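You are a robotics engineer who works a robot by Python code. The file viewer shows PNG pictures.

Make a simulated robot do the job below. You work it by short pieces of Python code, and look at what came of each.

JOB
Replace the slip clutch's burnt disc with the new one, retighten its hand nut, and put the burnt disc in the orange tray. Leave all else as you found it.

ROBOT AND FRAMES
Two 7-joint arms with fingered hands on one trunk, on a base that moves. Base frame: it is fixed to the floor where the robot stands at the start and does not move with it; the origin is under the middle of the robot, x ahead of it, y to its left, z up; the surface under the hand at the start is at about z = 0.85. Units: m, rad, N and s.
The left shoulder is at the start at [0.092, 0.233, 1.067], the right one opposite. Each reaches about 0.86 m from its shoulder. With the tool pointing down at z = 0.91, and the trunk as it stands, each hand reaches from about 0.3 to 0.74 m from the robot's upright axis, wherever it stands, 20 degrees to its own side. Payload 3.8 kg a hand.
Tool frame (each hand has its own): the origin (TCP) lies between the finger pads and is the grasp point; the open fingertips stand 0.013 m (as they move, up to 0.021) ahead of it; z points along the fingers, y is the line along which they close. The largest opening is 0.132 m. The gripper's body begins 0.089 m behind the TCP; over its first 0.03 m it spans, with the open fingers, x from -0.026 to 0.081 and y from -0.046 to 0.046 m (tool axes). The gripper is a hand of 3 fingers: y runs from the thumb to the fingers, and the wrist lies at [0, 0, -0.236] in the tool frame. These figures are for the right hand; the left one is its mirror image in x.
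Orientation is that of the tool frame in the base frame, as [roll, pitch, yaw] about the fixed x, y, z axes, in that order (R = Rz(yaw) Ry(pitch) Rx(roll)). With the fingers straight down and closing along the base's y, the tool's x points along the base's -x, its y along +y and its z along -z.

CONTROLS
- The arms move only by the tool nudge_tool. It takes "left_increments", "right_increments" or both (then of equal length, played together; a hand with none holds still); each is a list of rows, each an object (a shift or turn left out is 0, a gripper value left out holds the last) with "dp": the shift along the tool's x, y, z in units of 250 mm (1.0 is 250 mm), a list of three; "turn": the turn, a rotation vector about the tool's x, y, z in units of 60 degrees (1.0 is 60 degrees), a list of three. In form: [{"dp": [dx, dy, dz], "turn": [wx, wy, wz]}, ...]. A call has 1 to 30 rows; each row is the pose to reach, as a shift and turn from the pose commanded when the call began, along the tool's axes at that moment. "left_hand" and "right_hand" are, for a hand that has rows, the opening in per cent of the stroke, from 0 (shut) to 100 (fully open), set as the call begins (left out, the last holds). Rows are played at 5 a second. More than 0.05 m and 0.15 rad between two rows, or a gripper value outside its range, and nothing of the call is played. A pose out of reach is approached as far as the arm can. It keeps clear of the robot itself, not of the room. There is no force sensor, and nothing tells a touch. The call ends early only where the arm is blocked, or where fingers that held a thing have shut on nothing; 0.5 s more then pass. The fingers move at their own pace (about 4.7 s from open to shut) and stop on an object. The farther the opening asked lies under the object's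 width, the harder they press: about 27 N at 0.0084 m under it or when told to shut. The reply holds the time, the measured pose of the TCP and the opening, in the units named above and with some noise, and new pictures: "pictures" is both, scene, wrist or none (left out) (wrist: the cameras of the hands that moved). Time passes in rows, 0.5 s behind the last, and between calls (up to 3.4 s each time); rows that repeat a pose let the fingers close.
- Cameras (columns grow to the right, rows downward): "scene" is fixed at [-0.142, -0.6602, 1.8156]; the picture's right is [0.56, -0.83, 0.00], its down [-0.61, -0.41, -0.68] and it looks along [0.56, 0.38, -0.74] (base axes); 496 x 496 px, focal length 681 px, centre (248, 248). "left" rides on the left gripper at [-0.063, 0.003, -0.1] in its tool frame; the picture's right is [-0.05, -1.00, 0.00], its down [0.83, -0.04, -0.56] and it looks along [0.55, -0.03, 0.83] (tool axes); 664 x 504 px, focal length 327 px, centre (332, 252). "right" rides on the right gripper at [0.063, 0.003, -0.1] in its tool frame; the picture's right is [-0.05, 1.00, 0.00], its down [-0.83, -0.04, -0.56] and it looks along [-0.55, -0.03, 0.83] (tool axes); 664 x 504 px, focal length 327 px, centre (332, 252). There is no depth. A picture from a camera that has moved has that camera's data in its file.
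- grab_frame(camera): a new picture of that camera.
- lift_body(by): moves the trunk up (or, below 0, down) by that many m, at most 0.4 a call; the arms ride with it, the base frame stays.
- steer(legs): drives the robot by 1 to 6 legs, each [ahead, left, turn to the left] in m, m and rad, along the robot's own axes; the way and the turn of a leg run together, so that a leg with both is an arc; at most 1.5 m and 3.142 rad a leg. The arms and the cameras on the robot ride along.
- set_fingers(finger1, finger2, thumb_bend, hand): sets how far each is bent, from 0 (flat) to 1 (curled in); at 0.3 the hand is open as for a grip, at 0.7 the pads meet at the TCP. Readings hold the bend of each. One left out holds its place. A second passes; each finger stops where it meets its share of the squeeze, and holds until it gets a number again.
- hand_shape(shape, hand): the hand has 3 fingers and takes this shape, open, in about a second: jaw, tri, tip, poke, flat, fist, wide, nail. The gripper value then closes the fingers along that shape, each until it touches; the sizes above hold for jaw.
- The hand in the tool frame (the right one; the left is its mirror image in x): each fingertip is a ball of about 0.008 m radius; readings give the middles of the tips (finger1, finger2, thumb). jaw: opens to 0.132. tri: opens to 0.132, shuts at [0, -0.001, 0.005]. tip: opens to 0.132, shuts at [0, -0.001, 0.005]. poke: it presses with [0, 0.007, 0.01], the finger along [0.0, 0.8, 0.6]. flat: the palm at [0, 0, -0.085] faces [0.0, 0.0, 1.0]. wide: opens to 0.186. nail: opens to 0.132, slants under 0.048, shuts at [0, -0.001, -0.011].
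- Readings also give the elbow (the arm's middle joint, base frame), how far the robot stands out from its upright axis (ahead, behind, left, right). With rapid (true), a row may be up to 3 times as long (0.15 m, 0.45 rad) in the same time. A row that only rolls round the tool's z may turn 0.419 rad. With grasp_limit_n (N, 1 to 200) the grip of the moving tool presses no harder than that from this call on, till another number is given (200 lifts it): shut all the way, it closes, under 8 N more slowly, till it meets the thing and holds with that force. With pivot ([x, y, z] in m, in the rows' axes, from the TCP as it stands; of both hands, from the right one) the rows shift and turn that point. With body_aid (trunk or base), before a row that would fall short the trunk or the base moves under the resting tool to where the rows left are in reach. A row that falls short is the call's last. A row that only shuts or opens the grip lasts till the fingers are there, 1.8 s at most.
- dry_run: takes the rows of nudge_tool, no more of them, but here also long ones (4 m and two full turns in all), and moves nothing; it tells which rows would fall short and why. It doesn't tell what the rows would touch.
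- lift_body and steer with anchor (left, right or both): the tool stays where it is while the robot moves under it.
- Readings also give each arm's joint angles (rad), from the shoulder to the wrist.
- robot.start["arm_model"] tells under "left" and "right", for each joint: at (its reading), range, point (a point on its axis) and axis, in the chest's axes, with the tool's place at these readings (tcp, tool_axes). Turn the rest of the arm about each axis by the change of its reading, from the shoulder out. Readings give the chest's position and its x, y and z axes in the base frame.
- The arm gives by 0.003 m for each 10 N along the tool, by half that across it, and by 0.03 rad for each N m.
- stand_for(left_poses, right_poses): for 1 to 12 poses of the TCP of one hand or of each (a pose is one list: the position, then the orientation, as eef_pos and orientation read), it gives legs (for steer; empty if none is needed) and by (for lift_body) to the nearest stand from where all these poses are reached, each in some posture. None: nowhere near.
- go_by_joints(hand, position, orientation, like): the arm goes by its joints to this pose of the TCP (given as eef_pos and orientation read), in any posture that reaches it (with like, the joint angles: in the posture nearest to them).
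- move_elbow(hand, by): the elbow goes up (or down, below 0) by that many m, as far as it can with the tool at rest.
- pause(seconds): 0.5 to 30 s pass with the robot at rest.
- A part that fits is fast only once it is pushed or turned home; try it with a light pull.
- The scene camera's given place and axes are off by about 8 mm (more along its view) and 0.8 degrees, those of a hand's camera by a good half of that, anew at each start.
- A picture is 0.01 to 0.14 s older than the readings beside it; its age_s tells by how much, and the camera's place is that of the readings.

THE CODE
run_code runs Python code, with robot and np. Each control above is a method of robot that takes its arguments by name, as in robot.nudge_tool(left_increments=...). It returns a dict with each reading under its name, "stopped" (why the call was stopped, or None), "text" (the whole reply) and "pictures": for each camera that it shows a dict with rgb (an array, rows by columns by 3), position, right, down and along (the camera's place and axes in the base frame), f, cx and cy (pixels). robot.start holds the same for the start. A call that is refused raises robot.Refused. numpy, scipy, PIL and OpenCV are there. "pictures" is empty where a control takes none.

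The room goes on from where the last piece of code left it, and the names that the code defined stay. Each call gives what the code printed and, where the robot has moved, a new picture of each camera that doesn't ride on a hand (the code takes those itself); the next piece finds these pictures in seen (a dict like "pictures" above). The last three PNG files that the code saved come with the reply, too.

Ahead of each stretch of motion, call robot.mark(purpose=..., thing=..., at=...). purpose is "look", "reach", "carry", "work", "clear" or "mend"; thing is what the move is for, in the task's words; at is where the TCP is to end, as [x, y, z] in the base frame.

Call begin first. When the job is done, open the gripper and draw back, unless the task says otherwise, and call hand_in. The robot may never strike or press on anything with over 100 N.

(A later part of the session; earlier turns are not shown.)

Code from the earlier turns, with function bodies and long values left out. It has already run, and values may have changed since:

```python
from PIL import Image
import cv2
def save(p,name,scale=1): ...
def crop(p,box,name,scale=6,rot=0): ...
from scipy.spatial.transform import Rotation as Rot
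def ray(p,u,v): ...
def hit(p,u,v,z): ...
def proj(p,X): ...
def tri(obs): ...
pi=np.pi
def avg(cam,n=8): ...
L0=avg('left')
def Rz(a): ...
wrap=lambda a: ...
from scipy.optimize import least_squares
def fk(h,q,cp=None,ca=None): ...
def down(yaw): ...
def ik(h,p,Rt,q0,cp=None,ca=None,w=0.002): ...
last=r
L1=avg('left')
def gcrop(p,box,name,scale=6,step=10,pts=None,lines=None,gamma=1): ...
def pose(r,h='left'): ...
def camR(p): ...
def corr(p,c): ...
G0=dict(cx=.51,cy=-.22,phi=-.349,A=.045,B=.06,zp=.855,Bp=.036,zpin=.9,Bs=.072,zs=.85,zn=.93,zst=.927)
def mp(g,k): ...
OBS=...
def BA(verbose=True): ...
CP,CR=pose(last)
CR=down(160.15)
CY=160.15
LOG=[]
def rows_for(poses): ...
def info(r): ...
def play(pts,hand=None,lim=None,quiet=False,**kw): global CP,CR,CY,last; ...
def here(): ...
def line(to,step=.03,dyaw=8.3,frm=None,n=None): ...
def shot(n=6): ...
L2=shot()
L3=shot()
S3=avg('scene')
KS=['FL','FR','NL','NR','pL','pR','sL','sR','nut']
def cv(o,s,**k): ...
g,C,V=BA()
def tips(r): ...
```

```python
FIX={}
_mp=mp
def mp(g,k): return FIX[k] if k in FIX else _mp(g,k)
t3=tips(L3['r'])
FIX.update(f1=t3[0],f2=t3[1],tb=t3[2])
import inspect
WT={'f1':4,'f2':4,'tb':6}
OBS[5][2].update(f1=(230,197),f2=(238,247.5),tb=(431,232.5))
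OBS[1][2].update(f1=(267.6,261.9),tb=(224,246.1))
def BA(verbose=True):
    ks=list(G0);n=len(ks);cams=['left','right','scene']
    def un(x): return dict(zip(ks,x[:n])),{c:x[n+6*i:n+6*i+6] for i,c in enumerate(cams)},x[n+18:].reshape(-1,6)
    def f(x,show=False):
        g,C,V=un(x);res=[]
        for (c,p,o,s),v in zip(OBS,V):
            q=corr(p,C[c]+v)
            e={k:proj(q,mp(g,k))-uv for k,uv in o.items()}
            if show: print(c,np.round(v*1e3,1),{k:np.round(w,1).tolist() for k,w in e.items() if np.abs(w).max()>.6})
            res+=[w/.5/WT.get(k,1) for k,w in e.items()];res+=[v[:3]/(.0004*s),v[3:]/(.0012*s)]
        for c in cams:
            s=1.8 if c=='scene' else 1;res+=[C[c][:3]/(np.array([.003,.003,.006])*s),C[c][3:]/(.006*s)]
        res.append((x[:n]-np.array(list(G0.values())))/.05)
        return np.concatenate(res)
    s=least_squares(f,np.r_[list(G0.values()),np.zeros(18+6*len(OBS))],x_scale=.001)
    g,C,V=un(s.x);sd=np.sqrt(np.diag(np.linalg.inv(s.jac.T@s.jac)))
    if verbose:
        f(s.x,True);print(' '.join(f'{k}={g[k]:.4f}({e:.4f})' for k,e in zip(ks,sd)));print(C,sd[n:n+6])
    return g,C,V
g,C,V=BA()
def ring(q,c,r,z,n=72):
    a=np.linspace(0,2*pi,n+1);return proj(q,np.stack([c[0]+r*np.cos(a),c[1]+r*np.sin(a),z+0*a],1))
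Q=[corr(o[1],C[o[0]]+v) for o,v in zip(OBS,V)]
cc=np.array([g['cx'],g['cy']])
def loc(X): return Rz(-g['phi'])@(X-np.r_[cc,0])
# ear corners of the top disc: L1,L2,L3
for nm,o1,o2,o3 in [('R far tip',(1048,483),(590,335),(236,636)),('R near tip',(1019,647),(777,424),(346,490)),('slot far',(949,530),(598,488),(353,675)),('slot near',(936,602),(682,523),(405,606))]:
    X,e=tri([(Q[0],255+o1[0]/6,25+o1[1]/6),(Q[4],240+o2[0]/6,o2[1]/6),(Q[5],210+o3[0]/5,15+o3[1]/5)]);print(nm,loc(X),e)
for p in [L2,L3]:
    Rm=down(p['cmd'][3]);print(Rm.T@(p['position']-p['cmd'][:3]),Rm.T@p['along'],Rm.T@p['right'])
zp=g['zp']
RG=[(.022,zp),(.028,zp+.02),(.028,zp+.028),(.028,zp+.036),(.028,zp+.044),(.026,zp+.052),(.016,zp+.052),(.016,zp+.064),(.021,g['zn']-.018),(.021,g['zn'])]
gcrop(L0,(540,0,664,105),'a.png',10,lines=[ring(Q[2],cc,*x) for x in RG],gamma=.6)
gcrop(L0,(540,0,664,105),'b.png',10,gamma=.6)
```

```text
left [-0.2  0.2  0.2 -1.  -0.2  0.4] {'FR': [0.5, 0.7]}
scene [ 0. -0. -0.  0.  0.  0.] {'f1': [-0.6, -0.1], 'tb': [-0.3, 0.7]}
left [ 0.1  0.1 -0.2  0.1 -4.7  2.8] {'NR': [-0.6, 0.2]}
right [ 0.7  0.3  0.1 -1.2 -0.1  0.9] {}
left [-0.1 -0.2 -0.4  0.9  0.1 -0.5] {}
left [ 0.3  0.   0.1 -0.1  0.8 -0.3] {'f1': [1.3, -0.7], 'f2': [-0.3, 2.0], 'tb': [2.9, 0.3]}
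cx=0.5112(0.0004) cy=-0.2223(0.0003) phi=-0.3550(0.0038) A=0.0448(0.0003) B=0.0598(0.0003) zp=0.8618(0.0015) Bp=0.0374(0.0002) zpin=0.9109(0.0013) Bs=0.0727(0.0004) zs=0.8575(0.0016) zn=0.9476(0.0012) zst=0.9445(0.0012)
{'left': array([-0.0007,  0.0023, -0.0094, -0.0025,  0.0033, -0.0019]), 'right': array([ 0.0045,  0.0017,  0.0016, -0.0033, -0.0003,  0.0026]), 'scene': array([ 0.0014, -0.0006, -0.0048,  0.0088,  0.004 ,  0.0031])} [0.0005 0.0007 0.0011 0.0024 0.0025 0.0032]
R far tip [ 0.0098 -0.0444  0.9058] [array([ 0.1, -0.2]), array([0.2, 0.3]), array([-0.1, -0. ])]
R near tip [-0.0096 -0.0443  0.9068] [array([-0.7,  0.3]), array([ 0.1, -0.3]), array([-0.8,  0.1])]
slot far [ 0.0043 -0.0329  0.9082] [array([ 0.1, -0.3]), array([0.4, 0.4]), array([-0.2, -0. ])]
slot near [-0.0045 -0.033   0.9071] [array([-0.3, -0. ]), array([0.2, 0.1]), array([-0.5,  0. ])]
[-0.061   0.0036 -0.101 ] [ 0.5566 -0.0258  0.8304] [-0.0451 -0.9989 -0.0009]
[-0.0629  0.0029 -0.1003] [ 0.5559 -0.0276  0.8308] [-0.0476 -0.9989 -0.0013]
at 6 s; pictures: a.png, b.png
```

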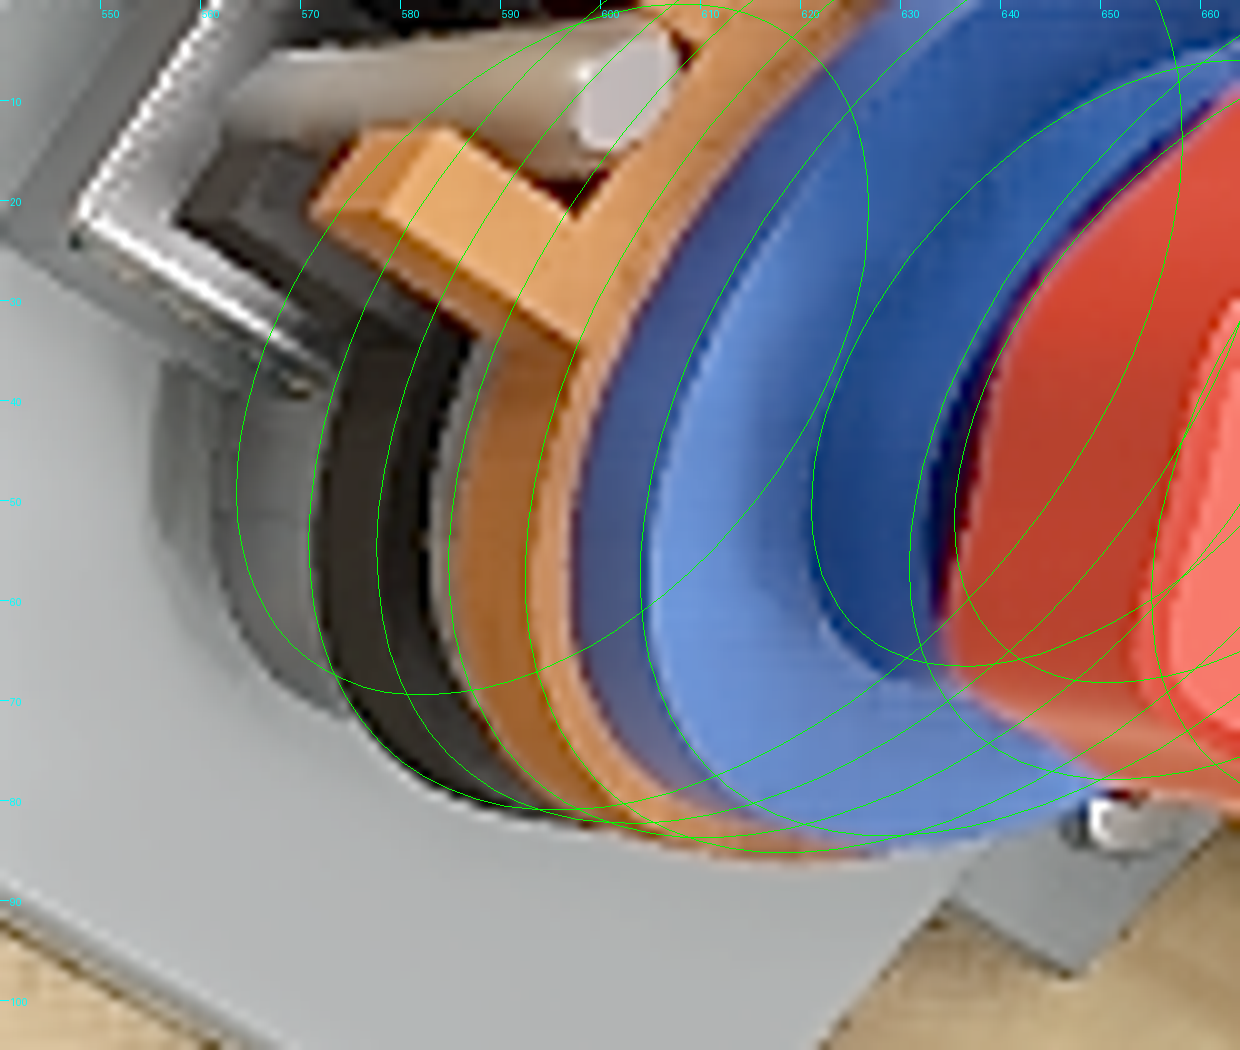

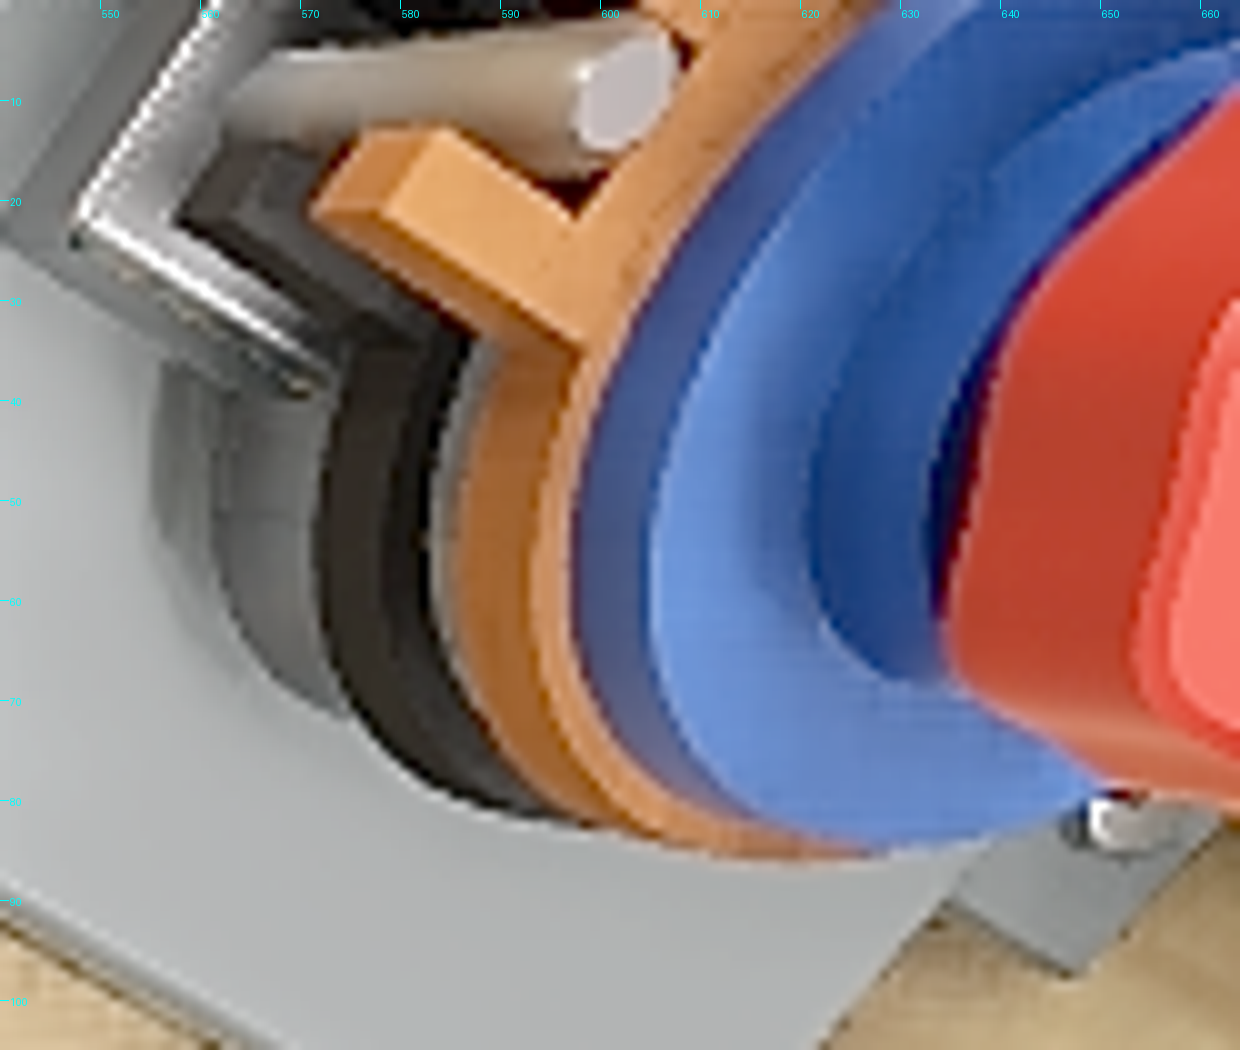

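```python
from scipy.ndimage import map_coordinates
def samp(q,X):
    uv=proj(q,X.reshape(-1,3))-.5
    return np.stack([map_coordinates(q['rgb'][...,k].astype(float),[uv[:,1],uv[:,0]],order=1) for k in range(3)],-1).reshape(X.shape)
def cam(p): return corr(p,C['left'])
def nut_angle(q,c,z):
    a0=np.arctan2(c[1]-q['position'][1],c[0]-q['position'][0]);a=a0+np.radians(np.arange(-85,86,2));rr=np.arange(.012,.028,.0001)
    X=np.stack([c[0]+np.outer(np.cos(a),rr),c[1]+np.outer(np.sin(a),rr),z+np.zeros((len(a),len(rr)))],-1)
    s=samp(q,X);m=(s[...,0]>1.55*s[...,1])&(s[...,1]<1.35*s[...,2]+5)
    e=rr[np.argmin(m,1)]
    A=np.stack([1+0*a,np.cos(a),np.sin(a),np.cos(7*a),np.sin(7*a)],1)
    x=least_squares(lambda x:A@x-e,np.r_[.021,0,0,0,0],loss='soft_l1',f_scale=.0002,x_scale=.001).x
    return np.degrees(np.arctan2(x[4],x[3]))/7%(360/7),x[:3],np.hypot(x[3],x[4])
for i in (0,4,5): print(nut_angle(Q[i],cc,g['zn']-.001))
y0=(nut_angle(Q[5],cc,g['zn']-.001)[0]+90)%(360/7);print(y0)
assert abs(y0-17.5)<8
robot.mark(purpose='reach',thing='hand nut',at=[cc[0],cc[1],0.943])
play([[*cc,0.957,y0],[*cc,0.943,y0]],hand=40)
L4=shot()
play([here()]*2,hand=0)
L5=shot();S5=avg('scene')
gcrop(L5,(200,100,470,320),'a.png',4);gcrop(S5,(190,190,310,330),'c.png',7)
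```

```text
(np.float64(30.950428024641376), array([ 0.0206,  0.    , -0.    ]), np.float64(0.0006753837296761468))
(np.float64(30.95293359065301), array([ 0.0208,  0.    , -0.    ]), np.float64(0.0006833189858820934))
(np.float64(31.634095109374666), array([0.0204, 0.0005, 0.0002]), np.float64(0.0006738377079124823))
18.77695225223181
t 7.1 stop None pos [ 0.5112 -0.2214  0.9437] err mm [0.  0.9 0.7] rot err deg [ 0.07 -0.1  -0.38] yaw 18.8 w 0.045 
   tips [[-12.1, 29.4, 4.4], [11.3, 28.9, 4.0], [0.9, -27.9, 2.9]] q [2.208, 0.595, -1.194, 1.599, -1.379, 1.723, -2.525] chest z 1.0563
t 8.7 stop None pos [ 0.5112 -0.2216  0.9432] err mm [0.  0.7 0.2] rot err deg [ 0.   -0.12 -0.33] yaw 18.8 w 0.034 
   tips [[-12.4, 24.2, 4.9], [12.3, 22.6, 4.8], [0.0, -25.2, 3.5]] q [2.208, 0.595, -1.194, 1.6, -1.379, 1.721, -2.524] chest z 1.0563
at 9 s; pictures: scene, a.png, c.png
```

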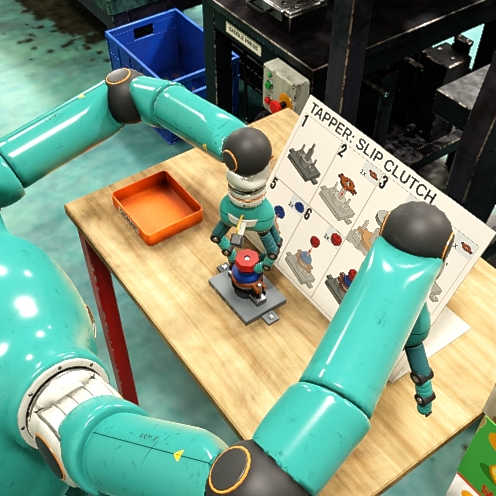

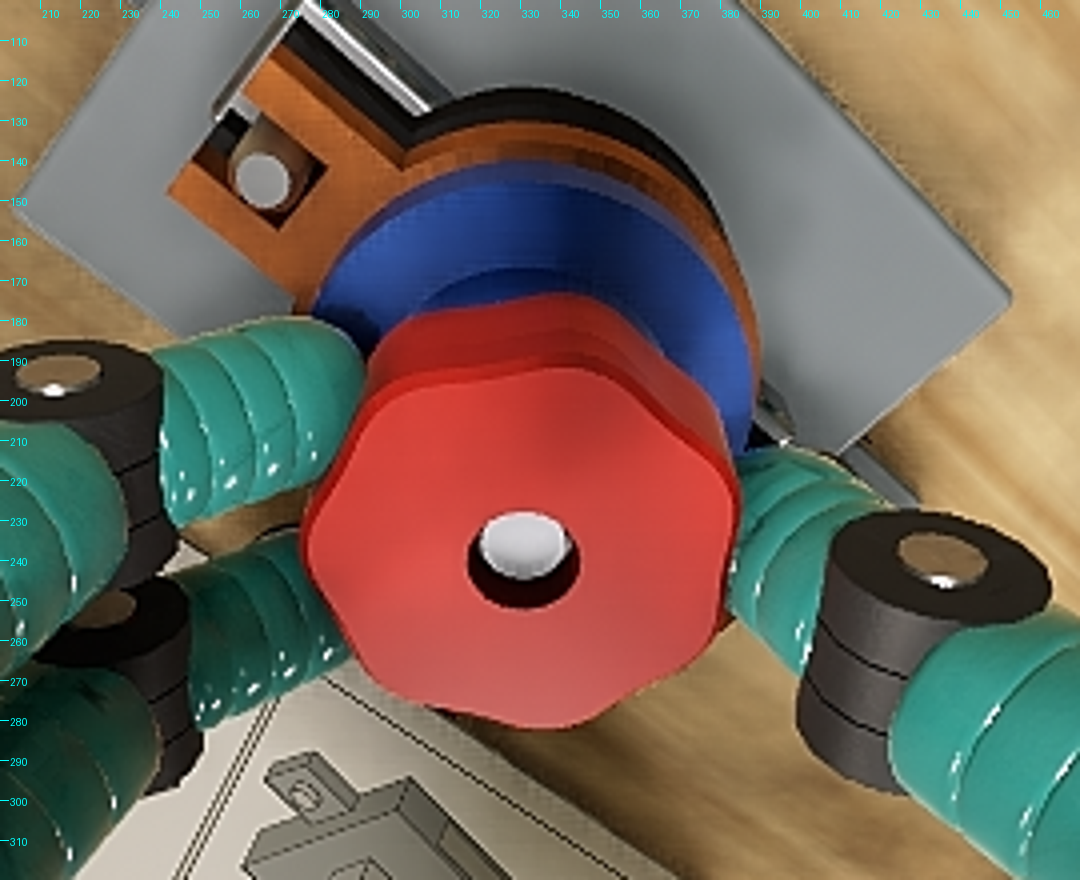

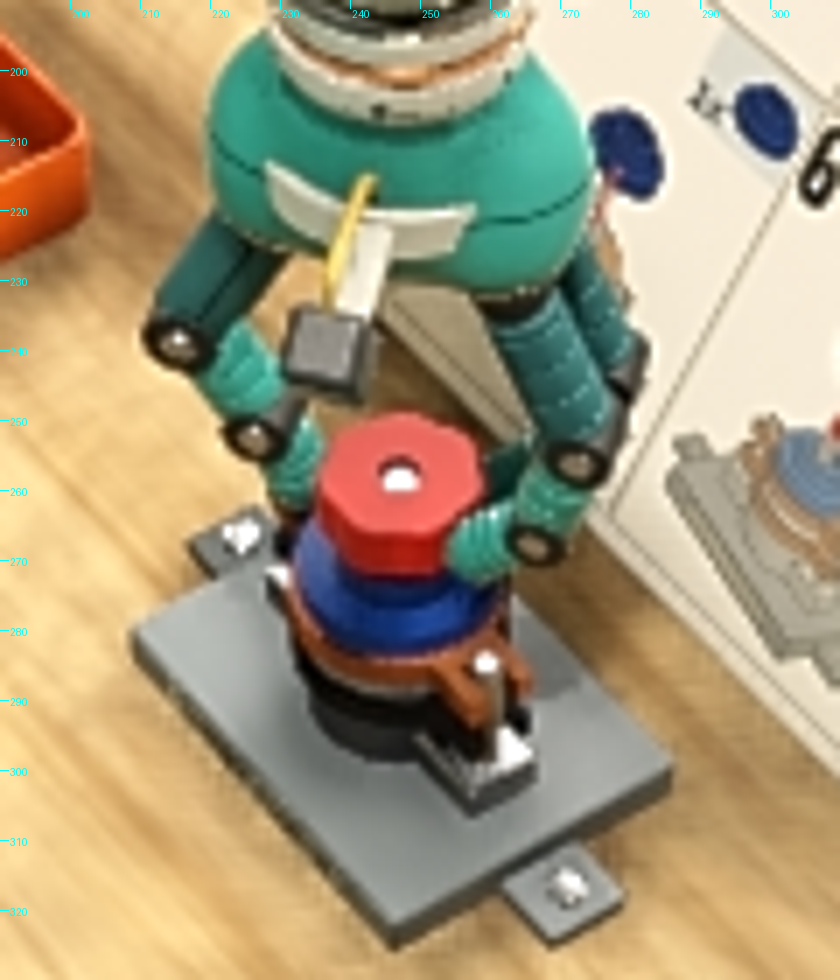

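```python
robot.mark(purpose='work',thing='hand nut',at=[cc[0],cc[1],0.945])
play(line([*cc,0.943,y0+103],dyaw=13))
L6=shot()
def nutinfo(p,z=None):
    q=cam(p);z=z or g['zn']
    # rim of the nut's hole: far half is dark; use the silhouette for angle and place
    a,x,amp=nut_angle(q,cc,z-.001)
    d=cc-q['position'][:2];D=np.linalg.norm(d);h=q['position'][2]-z
    off=x[1:]@d/D
    print('lobe',round(a,1),'rel. to hand',round((a-(p['cmd'][3]-90)+180/7)%(360/7)-180/7,1),'r',x,'z est',round(z+h*off/(D+off),4))
    return a
nutinfo(L4);nutinfo(L5);nutinfo(L6)
gcrop(L6,(170,20,500,320),'a.png',3.5,pts=[proj(cam(L6),mp(g,k)) for k in KS+['stud']])
```

```text
t 10.8 stop None pos [ 0.5116 -0.2229  0.9427] err mm [ 0.4 -0.6 -0.3] rot err deg [-0.02  0.03 -0.02] yaw 121.8 w 0.034 
   tips [[-12.3, 22.6, 5.2], [12.3, 22.6, 4.8], [0.0, -25.2, 3.5]] q [2.318, 0.627, -1.34, 1.6, -1.276, 1.607, -0.747] chest z 1.0531
lobe 33.1 rel. to hand 1.5 r [0.0206 0.0003 0.0012] z est 0.9487
lobe 33.0 rel. to hand 1.4 r [0.0205 0.0003 0.0013] z est 0.9487
lobe 41.2 rel. to hand 9.5 r [ 0.0104 -0.0044  0.0049] z est 0.9572
at 11 s; pictures: scene, a.png
```

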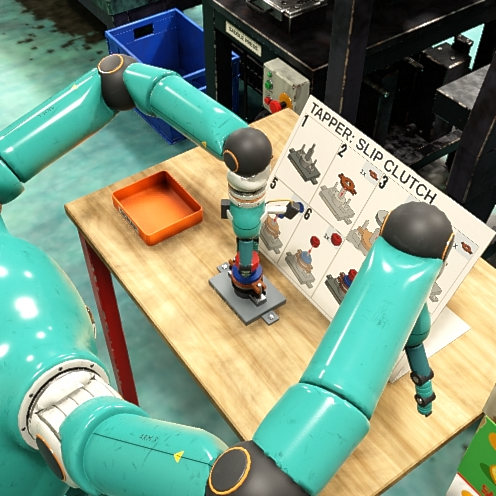

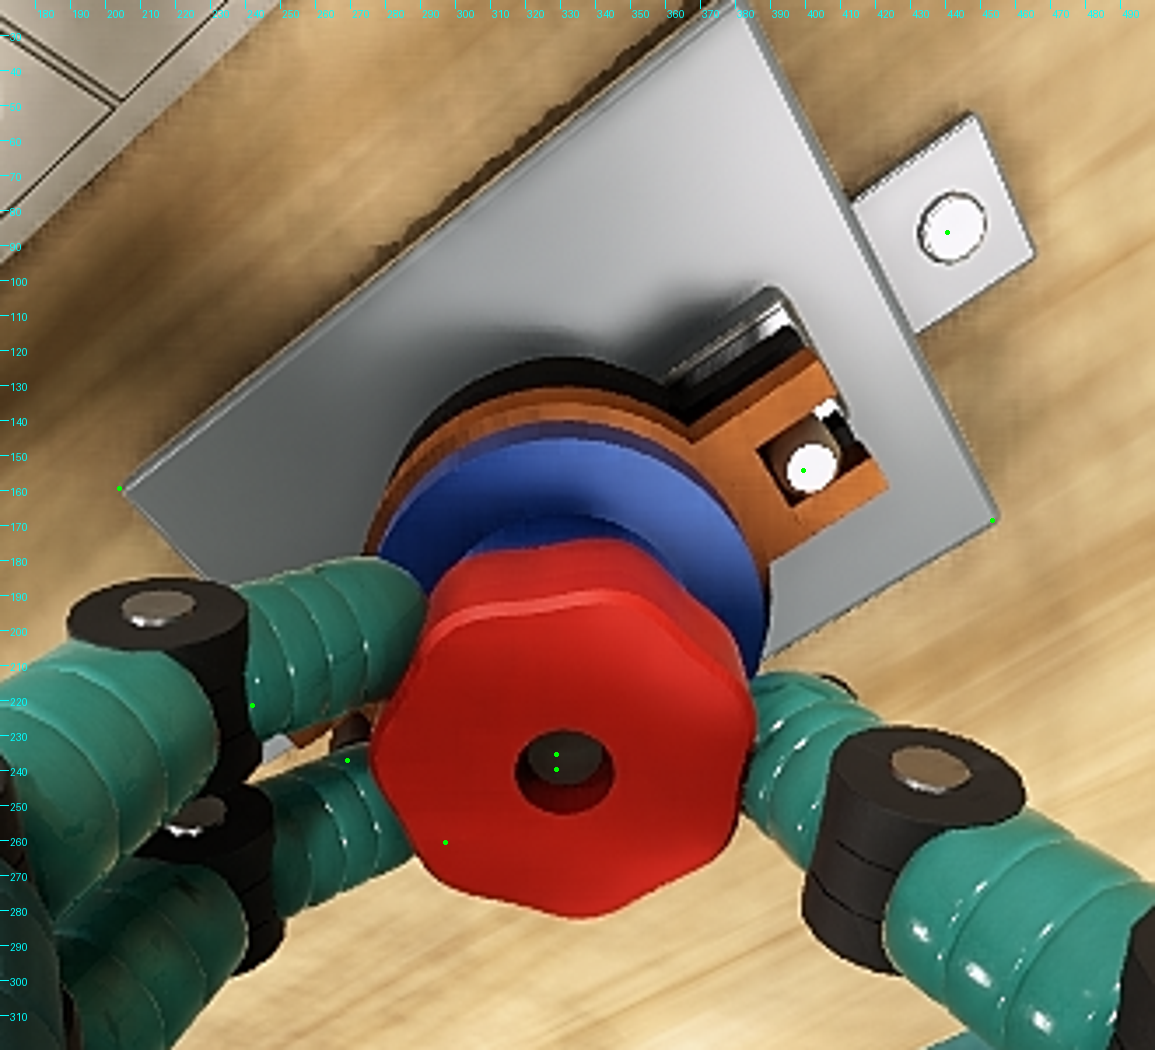

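```python
ST=360/7
play(line([*cc,0.9465,y0+6*ST],dyaw=8.5))
L7=shot()
def multi(ps,box,name,scale=8,gamma=1):
    ims=[]
    for p in ps:
        gcrop(p,box,'/tmp/t.png',scale,gamma=gamma);ims.append(np.array(Image.open('/tmp/t.png')))
    Image.fromarray(np.concatenate(ims,1)).save(name)
multi([L5,L6,L7],(305,215,355,265),'b.png',10,.7)
gcrop(L7,(170,20,500,320),'a.png',3.5,pts=[proj(cam(L7),mp(g,k)) for k in KS+['stud']])
```

```text
t 16.2 stop None pos [ 0.5126 -0.2227  0.9439] err mm [ 1.4 -0.4 -2.6] rot err deg [-0.11  0.    0.05] yaw 327.3 w 0.0338 
   tips [[-12.3, 22.6, 5.2], [12.3, 22.6, 4.8], [0.0, -25.2, 3.5]] q [2.634, 0.632, -1.785, 1.597, -0.96, 1.295, 2.684] chest z 1.0554
at 16 s; pictures: scene, t.png, b.png, a.png
```

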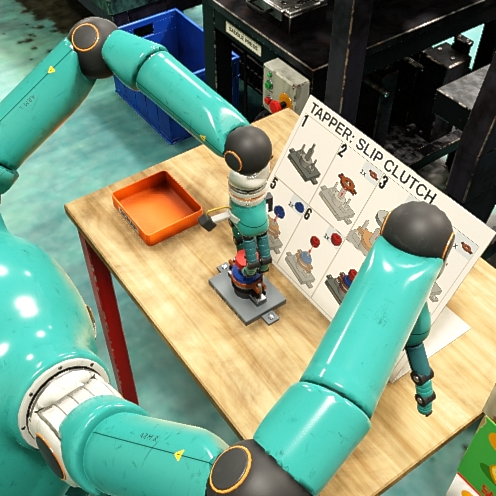

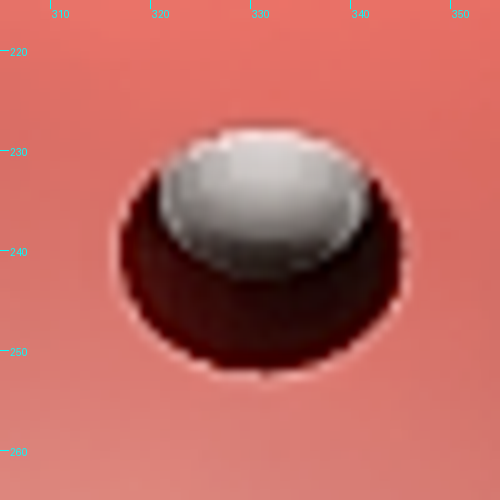

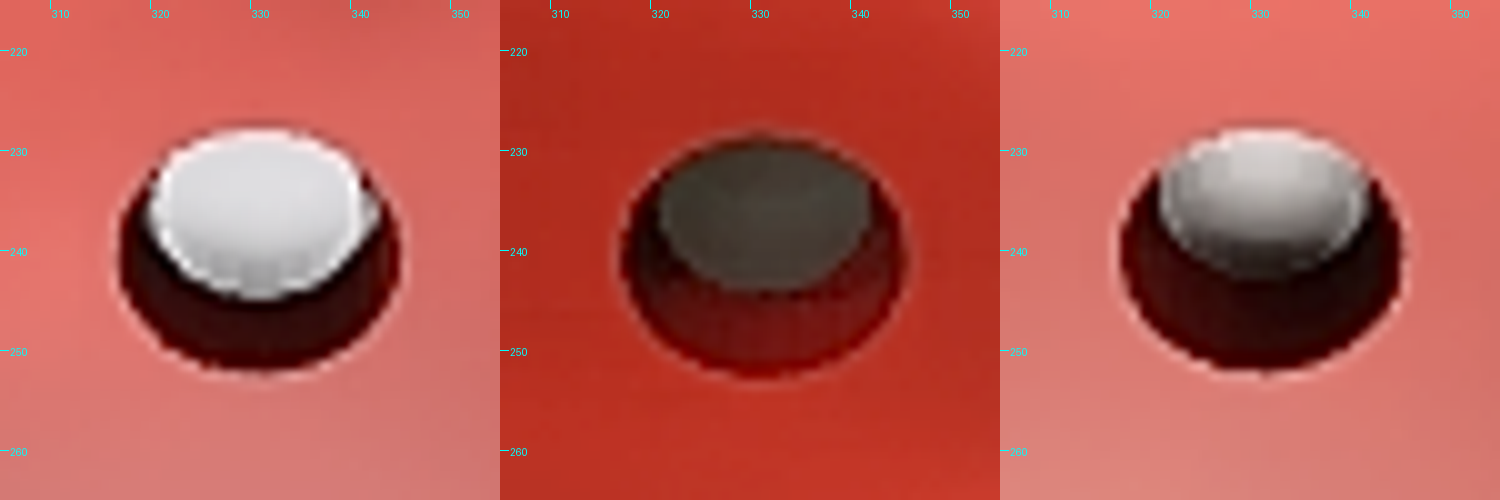

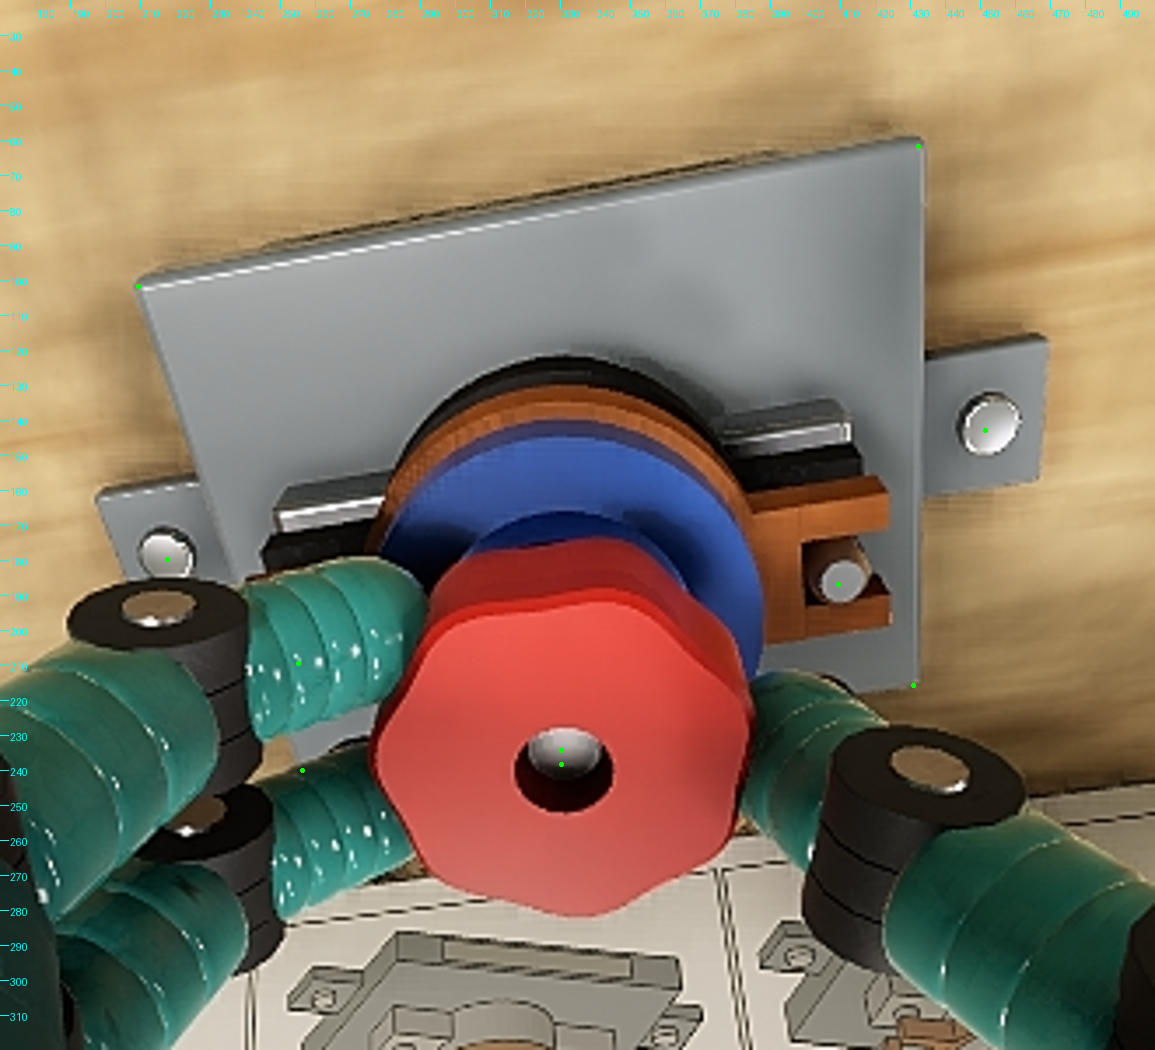

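```python
def multi(ps,box,name,scale=8,gamma=1):
    import io
    ims=[]
    for p in ps:
        gcrop(p,box,'/tmp/t.bmp',scale,gamma=gamma);ims.append(np.array(Image.open('/tmp/t.bmp')))
    Image.fromarray(np.concatenate(ims,1)).save(name)
RISE=.0015*6/7
def spin(to,dyaw,pre=0,**kw):
    try: return play([here()]*pre+line(to,dyaw=dyaw),**kw)
    except robot.Refused as e:
        print('refused',e)
        a=here();f=np.r_[to[:3],a[3]+np.sign(to[3]-a[3])*8]
        return play([here()]*pre+[f]+line(to,dyaw=dyaw,frm=f),**kw)
def unstroke(k):
    z=0.943+k*RISE
    robot.mark(purpose='reach',thing='hand nut',at=[cc[0],cc[1],z])
    spin([*cc,z,y0],22,pre=1,hand=41)
    robot.mark(purpose='work',thing='hand nut',at=[cc[0],cc[1],z+RISE+.002])
    spin([*cc,z+RISE+.002,y0+6*ST],18,pre=1,hand=0)
    return shot()
L8=unstroke(1)
multi([L5,L7,L8],(305,215,355,265),'b.png',10,.7)
gcrop(L8,(170,20,500,320),'a.png',3.5,pts=[proj(cam(L8),mp(g,k)) for k in KS+['stud']])
```

```text
t 20.6 stop None pos [ 0.5121 -0.223   0.9441] err mm [ 0.9 -0.7 -0.2] rot err deg [ 0.05  0.14 -0.21] yaw 18.8 w 0.0537 
   tips [[-12.6, 33.6, 4.4], [11.5, 34.8, 5.1], [0.2, -35.0, 3.7]] q [2.211, 0.592, -1.187, 1.592, -1.375, 1.728, -2.525] chest z 1.0537
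t 25.9 stop None pos [ 0.5132 -0.2228  0.9459] err mm [ 2.  -0.5 -1.7] rot err deg [0.02 0.19 0.17] yaw 327.3 w 0.0342 
   tips [[-11.5, 23.5, 5.0], [11.8, 24.1, 5.3], [-0.1, -25.0, 2.8]] q [2.625, 0.632, -1.772, 1.592, -0.967, 1.309, 2.69] chest z 1.0552
at 26 s; pictures: scene, b.png, a.png
```

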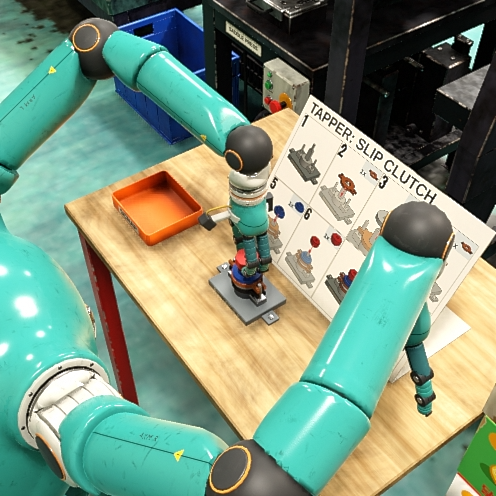

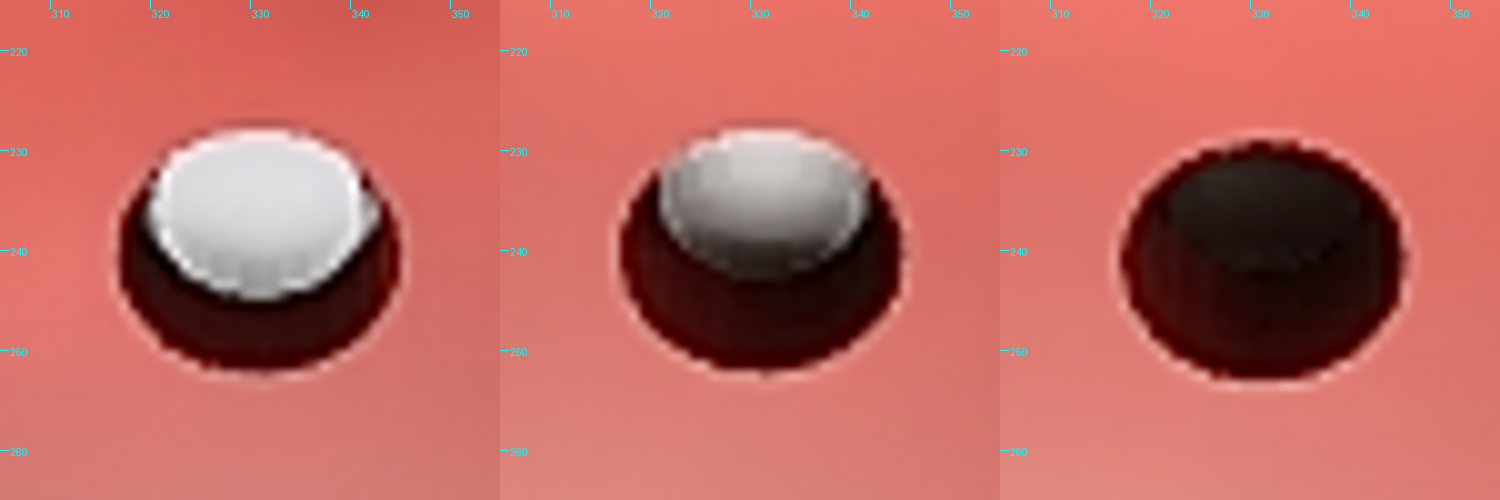

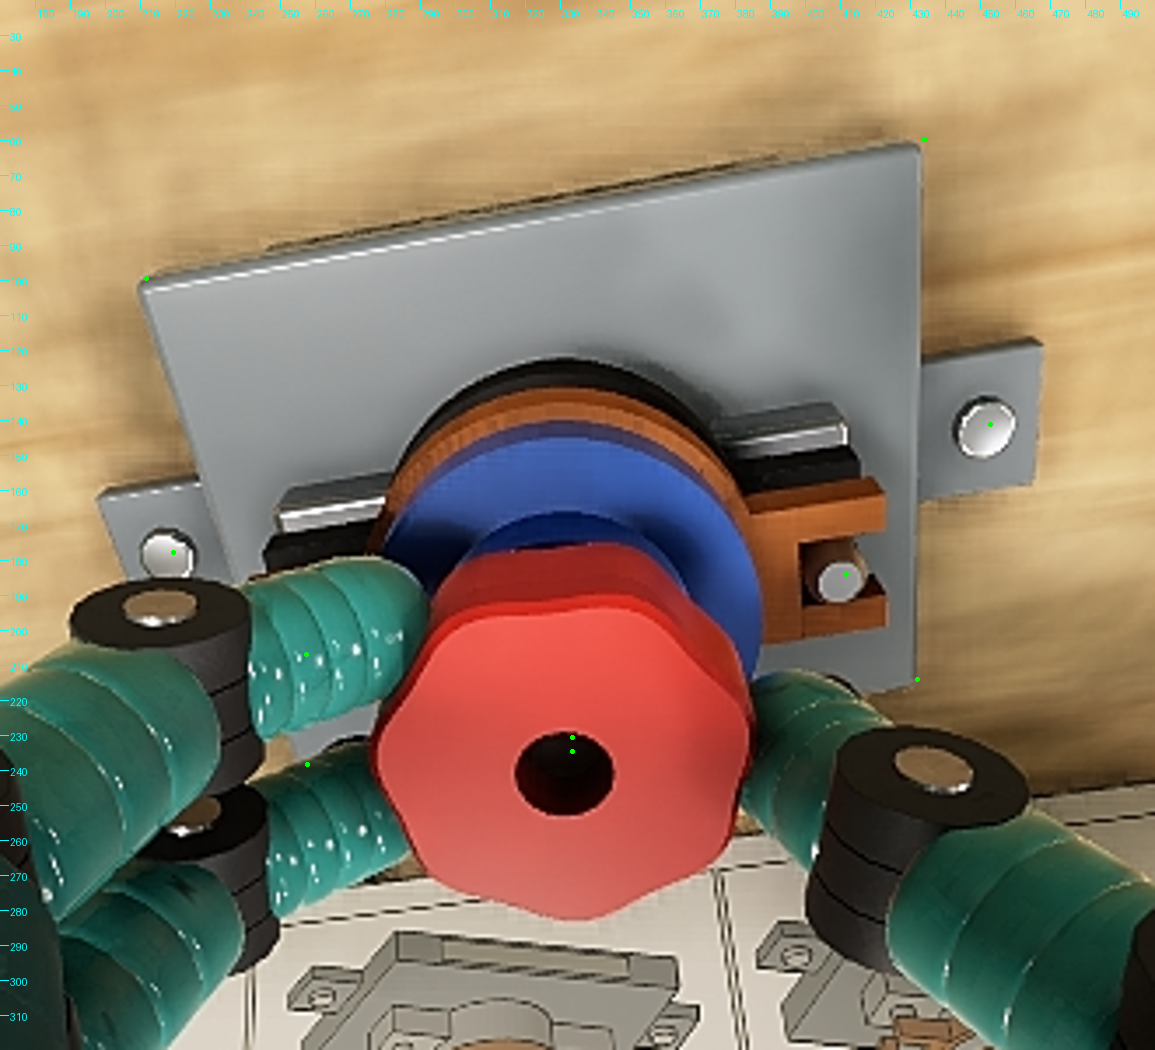

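```python
ZT=0.85
def gray(p): return cv2.cvtColor(p['rgb'],cv2.COLOR_RGB2GRAY)
FP=np.array([(210,101,.862),(433,60,.862),(468,117,.856),(467,156,.856),(452.5,141,.8575),(198,162,.856),(217.5,179,.8575),(411,186,.911),(432,215,.862),(435,121,.856),(226,158,.856),(423,165,.906),(250,166,.876),(412,142,.876)])
def rise(p):
    q=cam(L7);X=np.array([hit(q,*f) for f in FP])
    uv,st,_=cv2.calcOpticalFlowPyrLK(gray(L7),gray(p),(FP[:,:2]-.5).astype(np.float32),None,winSize=(15,15),maxLevel=2)
    s=least_squares(lambda c:np.r_[(proj(corr(q,c),X)-uv-.5).ravel()/.2,c[3:]/.004],np.zeros(6),x_scale=.001,loss='soft_l1')
    return np.round((corr(q,s.x)['position']-q['position'])*1e3,2)
print(rise(L8))
L9=unstroke(2);print(rise(L9))
multi([L8,L9],(250,100,440,300),'a.png',4,.8)
```

```text
[-0.58 -0.55  1.7 ]
t 30.4 stop None pos [ 0.511  -0.2223  0.9449] err mm [-0.2 -0.  -0.7] rot err deg [-0.27 -0.03 -0.16] yaw 18.8 w 0.0545 
   tips [[-11.9, 34.7, 5.1], [12.2, 35.4, 4.4], [-0.4, -36.3, 4.2]] q [2.197, 0.593, -1.178, 1.6, -1.386, 1.728, -2.52] chest z 1.056
t 35.6 stop None pos [ 0.513  -0.2227  0.9471] err mm [ 1.8 -0.4 -1.8] rot err deg [-0.11  0.21 -0.12] yaw 327.3 w 0.0339 
   tips [[-11.5, 24.4, 4.7], [12.5, 22.6, 5.8], [0.0, -26.0, 3.3]] q [2.62, 0.635, -1.759, 1.593, -0.974, 1.314, 2.69] chest z 1.0554
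[-0.09 -0.24  2.47]
at 36 s; pictures: scene, a.png
```

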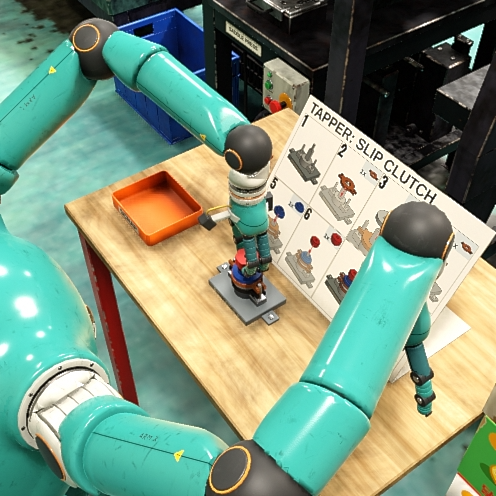

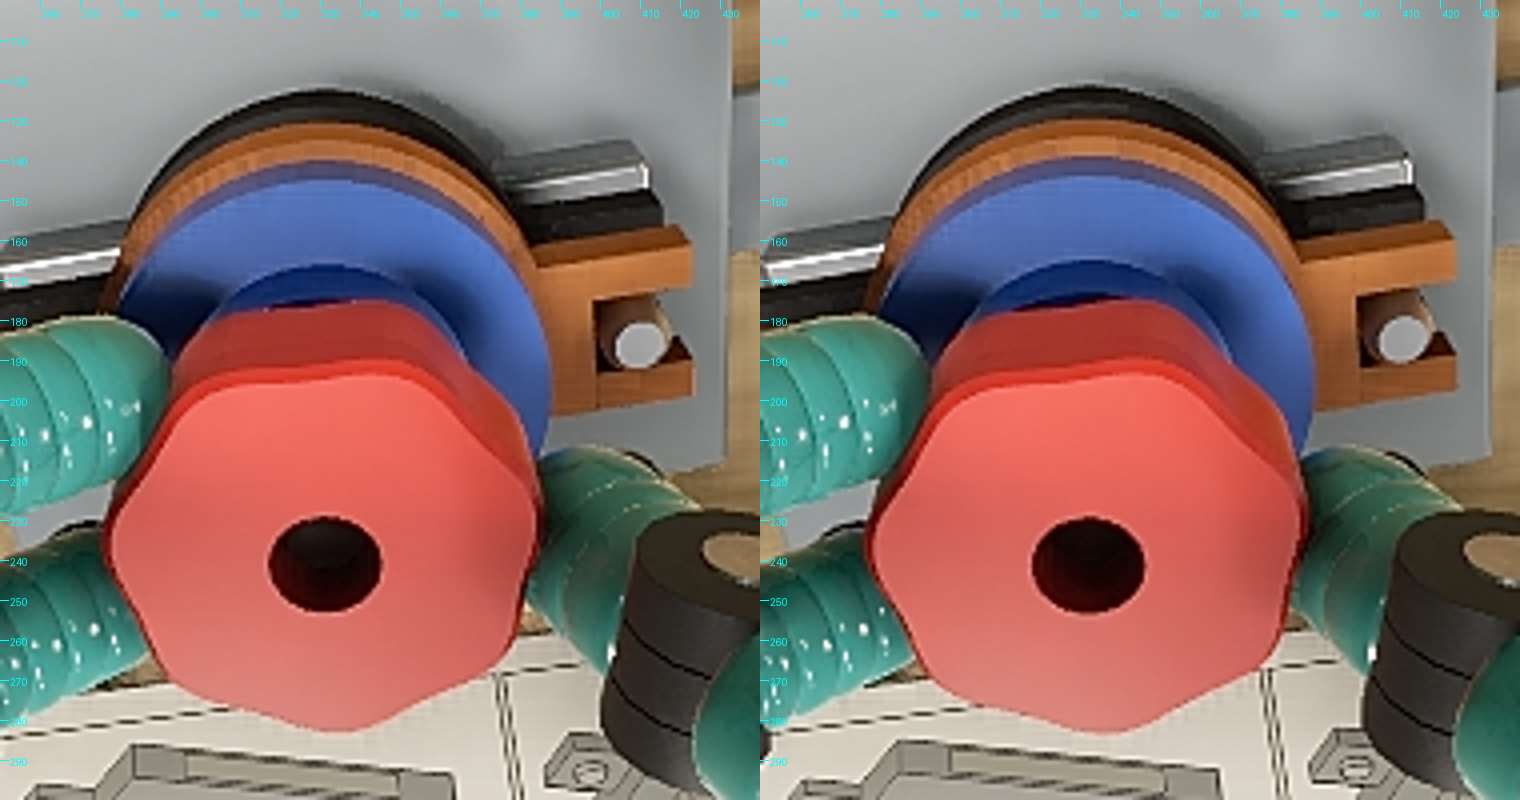

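```python
LS=[]
for k in range(3,6):
    p=unstroke(k);LS.append(p);d=rise(p);ex=d[2]-k*RISE*1e3;ez=(pose(last)[0]-CP)[2]*1e3
    print('stroke',k,d,'excess',ex,'z err',ez)
    if ex>0.9 or ez>-0.7 or last['stopped']: break
multi([L9,LS[-1]],(250,100,440,300),'a.png',4,.8)
```

```text
t 40.1 stop None pos [ 0.5107 -0.2225  0.9478] err mm [-0.5 -0.2  0.9] rot err deg [-0.03 -0.01 -0.5 ] yaw 18.8 w 0.0534 
   tips [[-12.0, 35.6, 4.6], [12.1, 35.2, 5.2], [0.6, -36.1, 5.0]] q [2.215, 0.593, -1.183, 1.593, -1.374, 1.733, -2.527] chest z 1.0539
t 45.4 stop None pos [ 0.5123 -0.2222  0.9479] err mm [ 1.1  0.1 -2.2] rot err deg [-0.03  0.02  0.22] yaw 327.3 w 0.0328 
   tips [[-11.7, 23.0, 5.4], [12.0, 23.7, 5.3], [0.0, -25.0, 2.9]] q [2.625, 0.637, -1.758, 1.593, -0.974, 1.321, 2.697] chest z 1.0544
stroke 3 [-0.22 -0.05  4.14] excess 0.28285714285714203 z err -2.242857142857213
t 49.9 stop None pos [ 0.5119 -0.2216  0.9484] err mm [0.7 0.7 0.3] rot err deg [-0.01 -0.07 -0.16] yaw 18.8 w 0.0542 
   tips [[-11.6, 34.9, 4.5], [11.9, 34.5, 6.4], [0.5, -36.3, 3.2]] q [2.213, 0.592, -1.176, 1.592, -1.377, 1.738, -2.522] chest z 1.0542
t 55.2 stop None pos [ 0.5117 -0.2231  0.9499] err mm [ 0.5 -0.8 -1.5] rot err deg [-0.11  0.   -0.01] yaw 327.3 w 0.034 
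   tips [[-12.1, 23.5, 4.8], [12.6, 24.0, 4.8], [-0.3, -25.3, 3.4]] q [2.611, 0.641, -1.73, 1.592, -0.991, 1.34, 2.705] chest z 1.0544
stroke 4 [-0.87  0.05  6.98] excess 1.8371428571428572 z err -1.5285714285714347
at 55 s; pictures: scene, a.png
```

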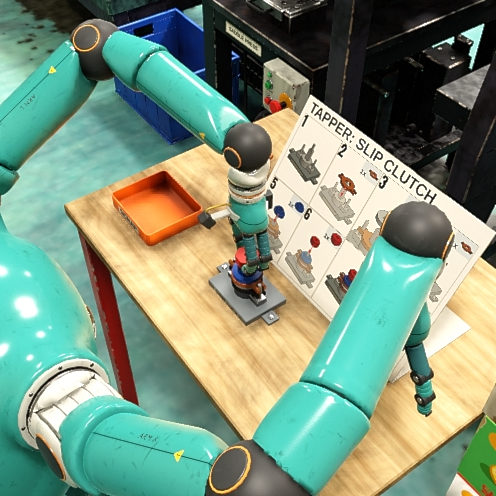

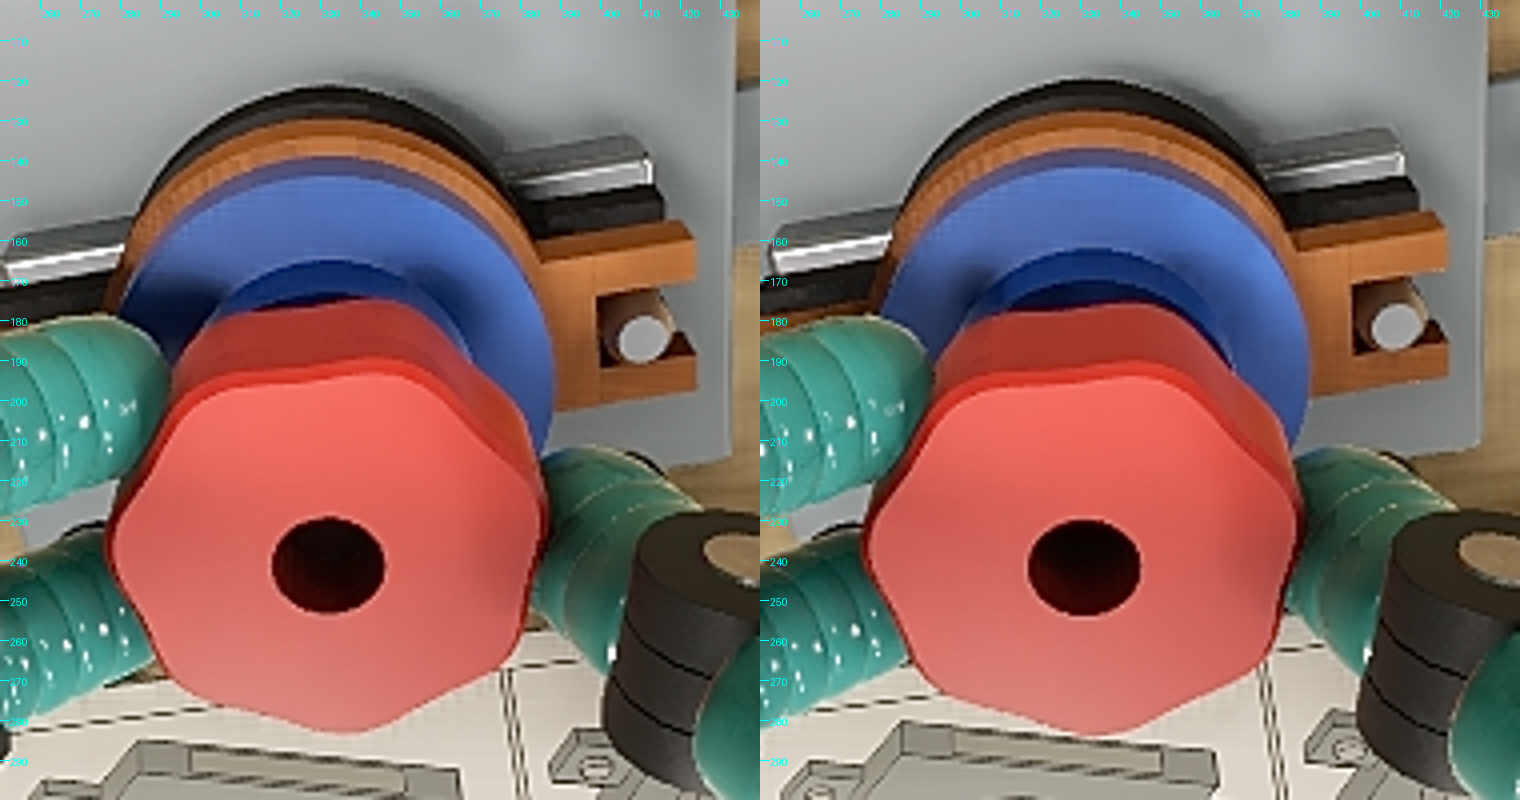

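```python
PH=g['phi'];YW=270+np.degrees(PH)
def W(a,b): return cc+(Rz(PH)@np.array([a,b,0]))[:2]
NUT=W(-0.12,-0.015);BLU=W(-0.12,0.085)
robot.mark(purpose='carry',thing='hand nut',at=[*NUT,0.865])
play([here()+[0,0,.004,0]])
p=shot();d=rise(p);print(d)
if d[2]>9.7:
    play(line([*cc,0.978,CY],step=.008))
    LN=shot();SN=avg('scene')
    gcrop(LN,(200,60,470,320),'a.png',4,gamma=.8);gcrop(SN,(200,200,300,330),'c.png',8)
def ortho(q,a0,a1,b0,b1,z,res=.0005):
    A,B=np.meshgrid(np.arange(a1,a0,-res),np.arange(b1,b0,-res),indexing='ij')
    X=np.stack([A,B,0*A+z],-1)@Rz(PH).T+np.r_[cc,0]
    return samp(q,X)
from scipy.ndimage import gaussian_filter as gf
for i,j,box in [(0,4,(-.16,-.06,-.05,.06)),(0,5,(-.13,-.065,-.02,.10)),(4,5,(-.13,-.065,-.02,.06))]:
    out=[];zs=np.arange(.842,.858,.0005)
    for z in zs:
        a,b=[np.log(ortho(Q[k],*box,z).mean(-1)+1) for k in (i,j)];a=gf(a,1.5)-gf(a,8);b=gf(b,1.5)-gf(b,8);out.append(np.corrcoef(a.ravel(),b.ravel())[0,1])
    print(zs[np.argmax(out)],max(out))
```

```text
t 55.8 stop None pos [ 0.5125 -0.2231  0.9559] err mm [ 1.3 -0.8  0.5] rot err deg [-0.09 -0.08 -0.12] yaw 327.3 w 0.034 
   tips [[-12.1, 23.5, 4.8], [12.6, 24.0, 4.8], [-0.3, -25.3, 3.4]] q [2.615, 0.642, -1.724, 1.588, -0.986, 1.349, 2.698] chest z 1.0544
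[-0.71  0.47 11.2 ]
t 56.9 stop None pos [ 0.5118 -0.223   0.9787] err mm [ 0.6 -0.7  0.7] rot err deg [-0.09 -0.08 -0.12] yaw 327.3 w 0.034 
   tips [[-12.1, 23.5, 4.8], [12.6, 24.0, 4.8], [-0.3, -25.3, 3.4]] q [2.649, 0.648, -1.719, 1.555, -0.949, 1.388, 2.674] chest z 1.055
0.8474999999999994 0.30769027309323554
0.8484999999999993 0.046488475835535364
0.8444999999999997 0.019840077488618057
at 57 s; pictures: scene, a.png, c.png
```

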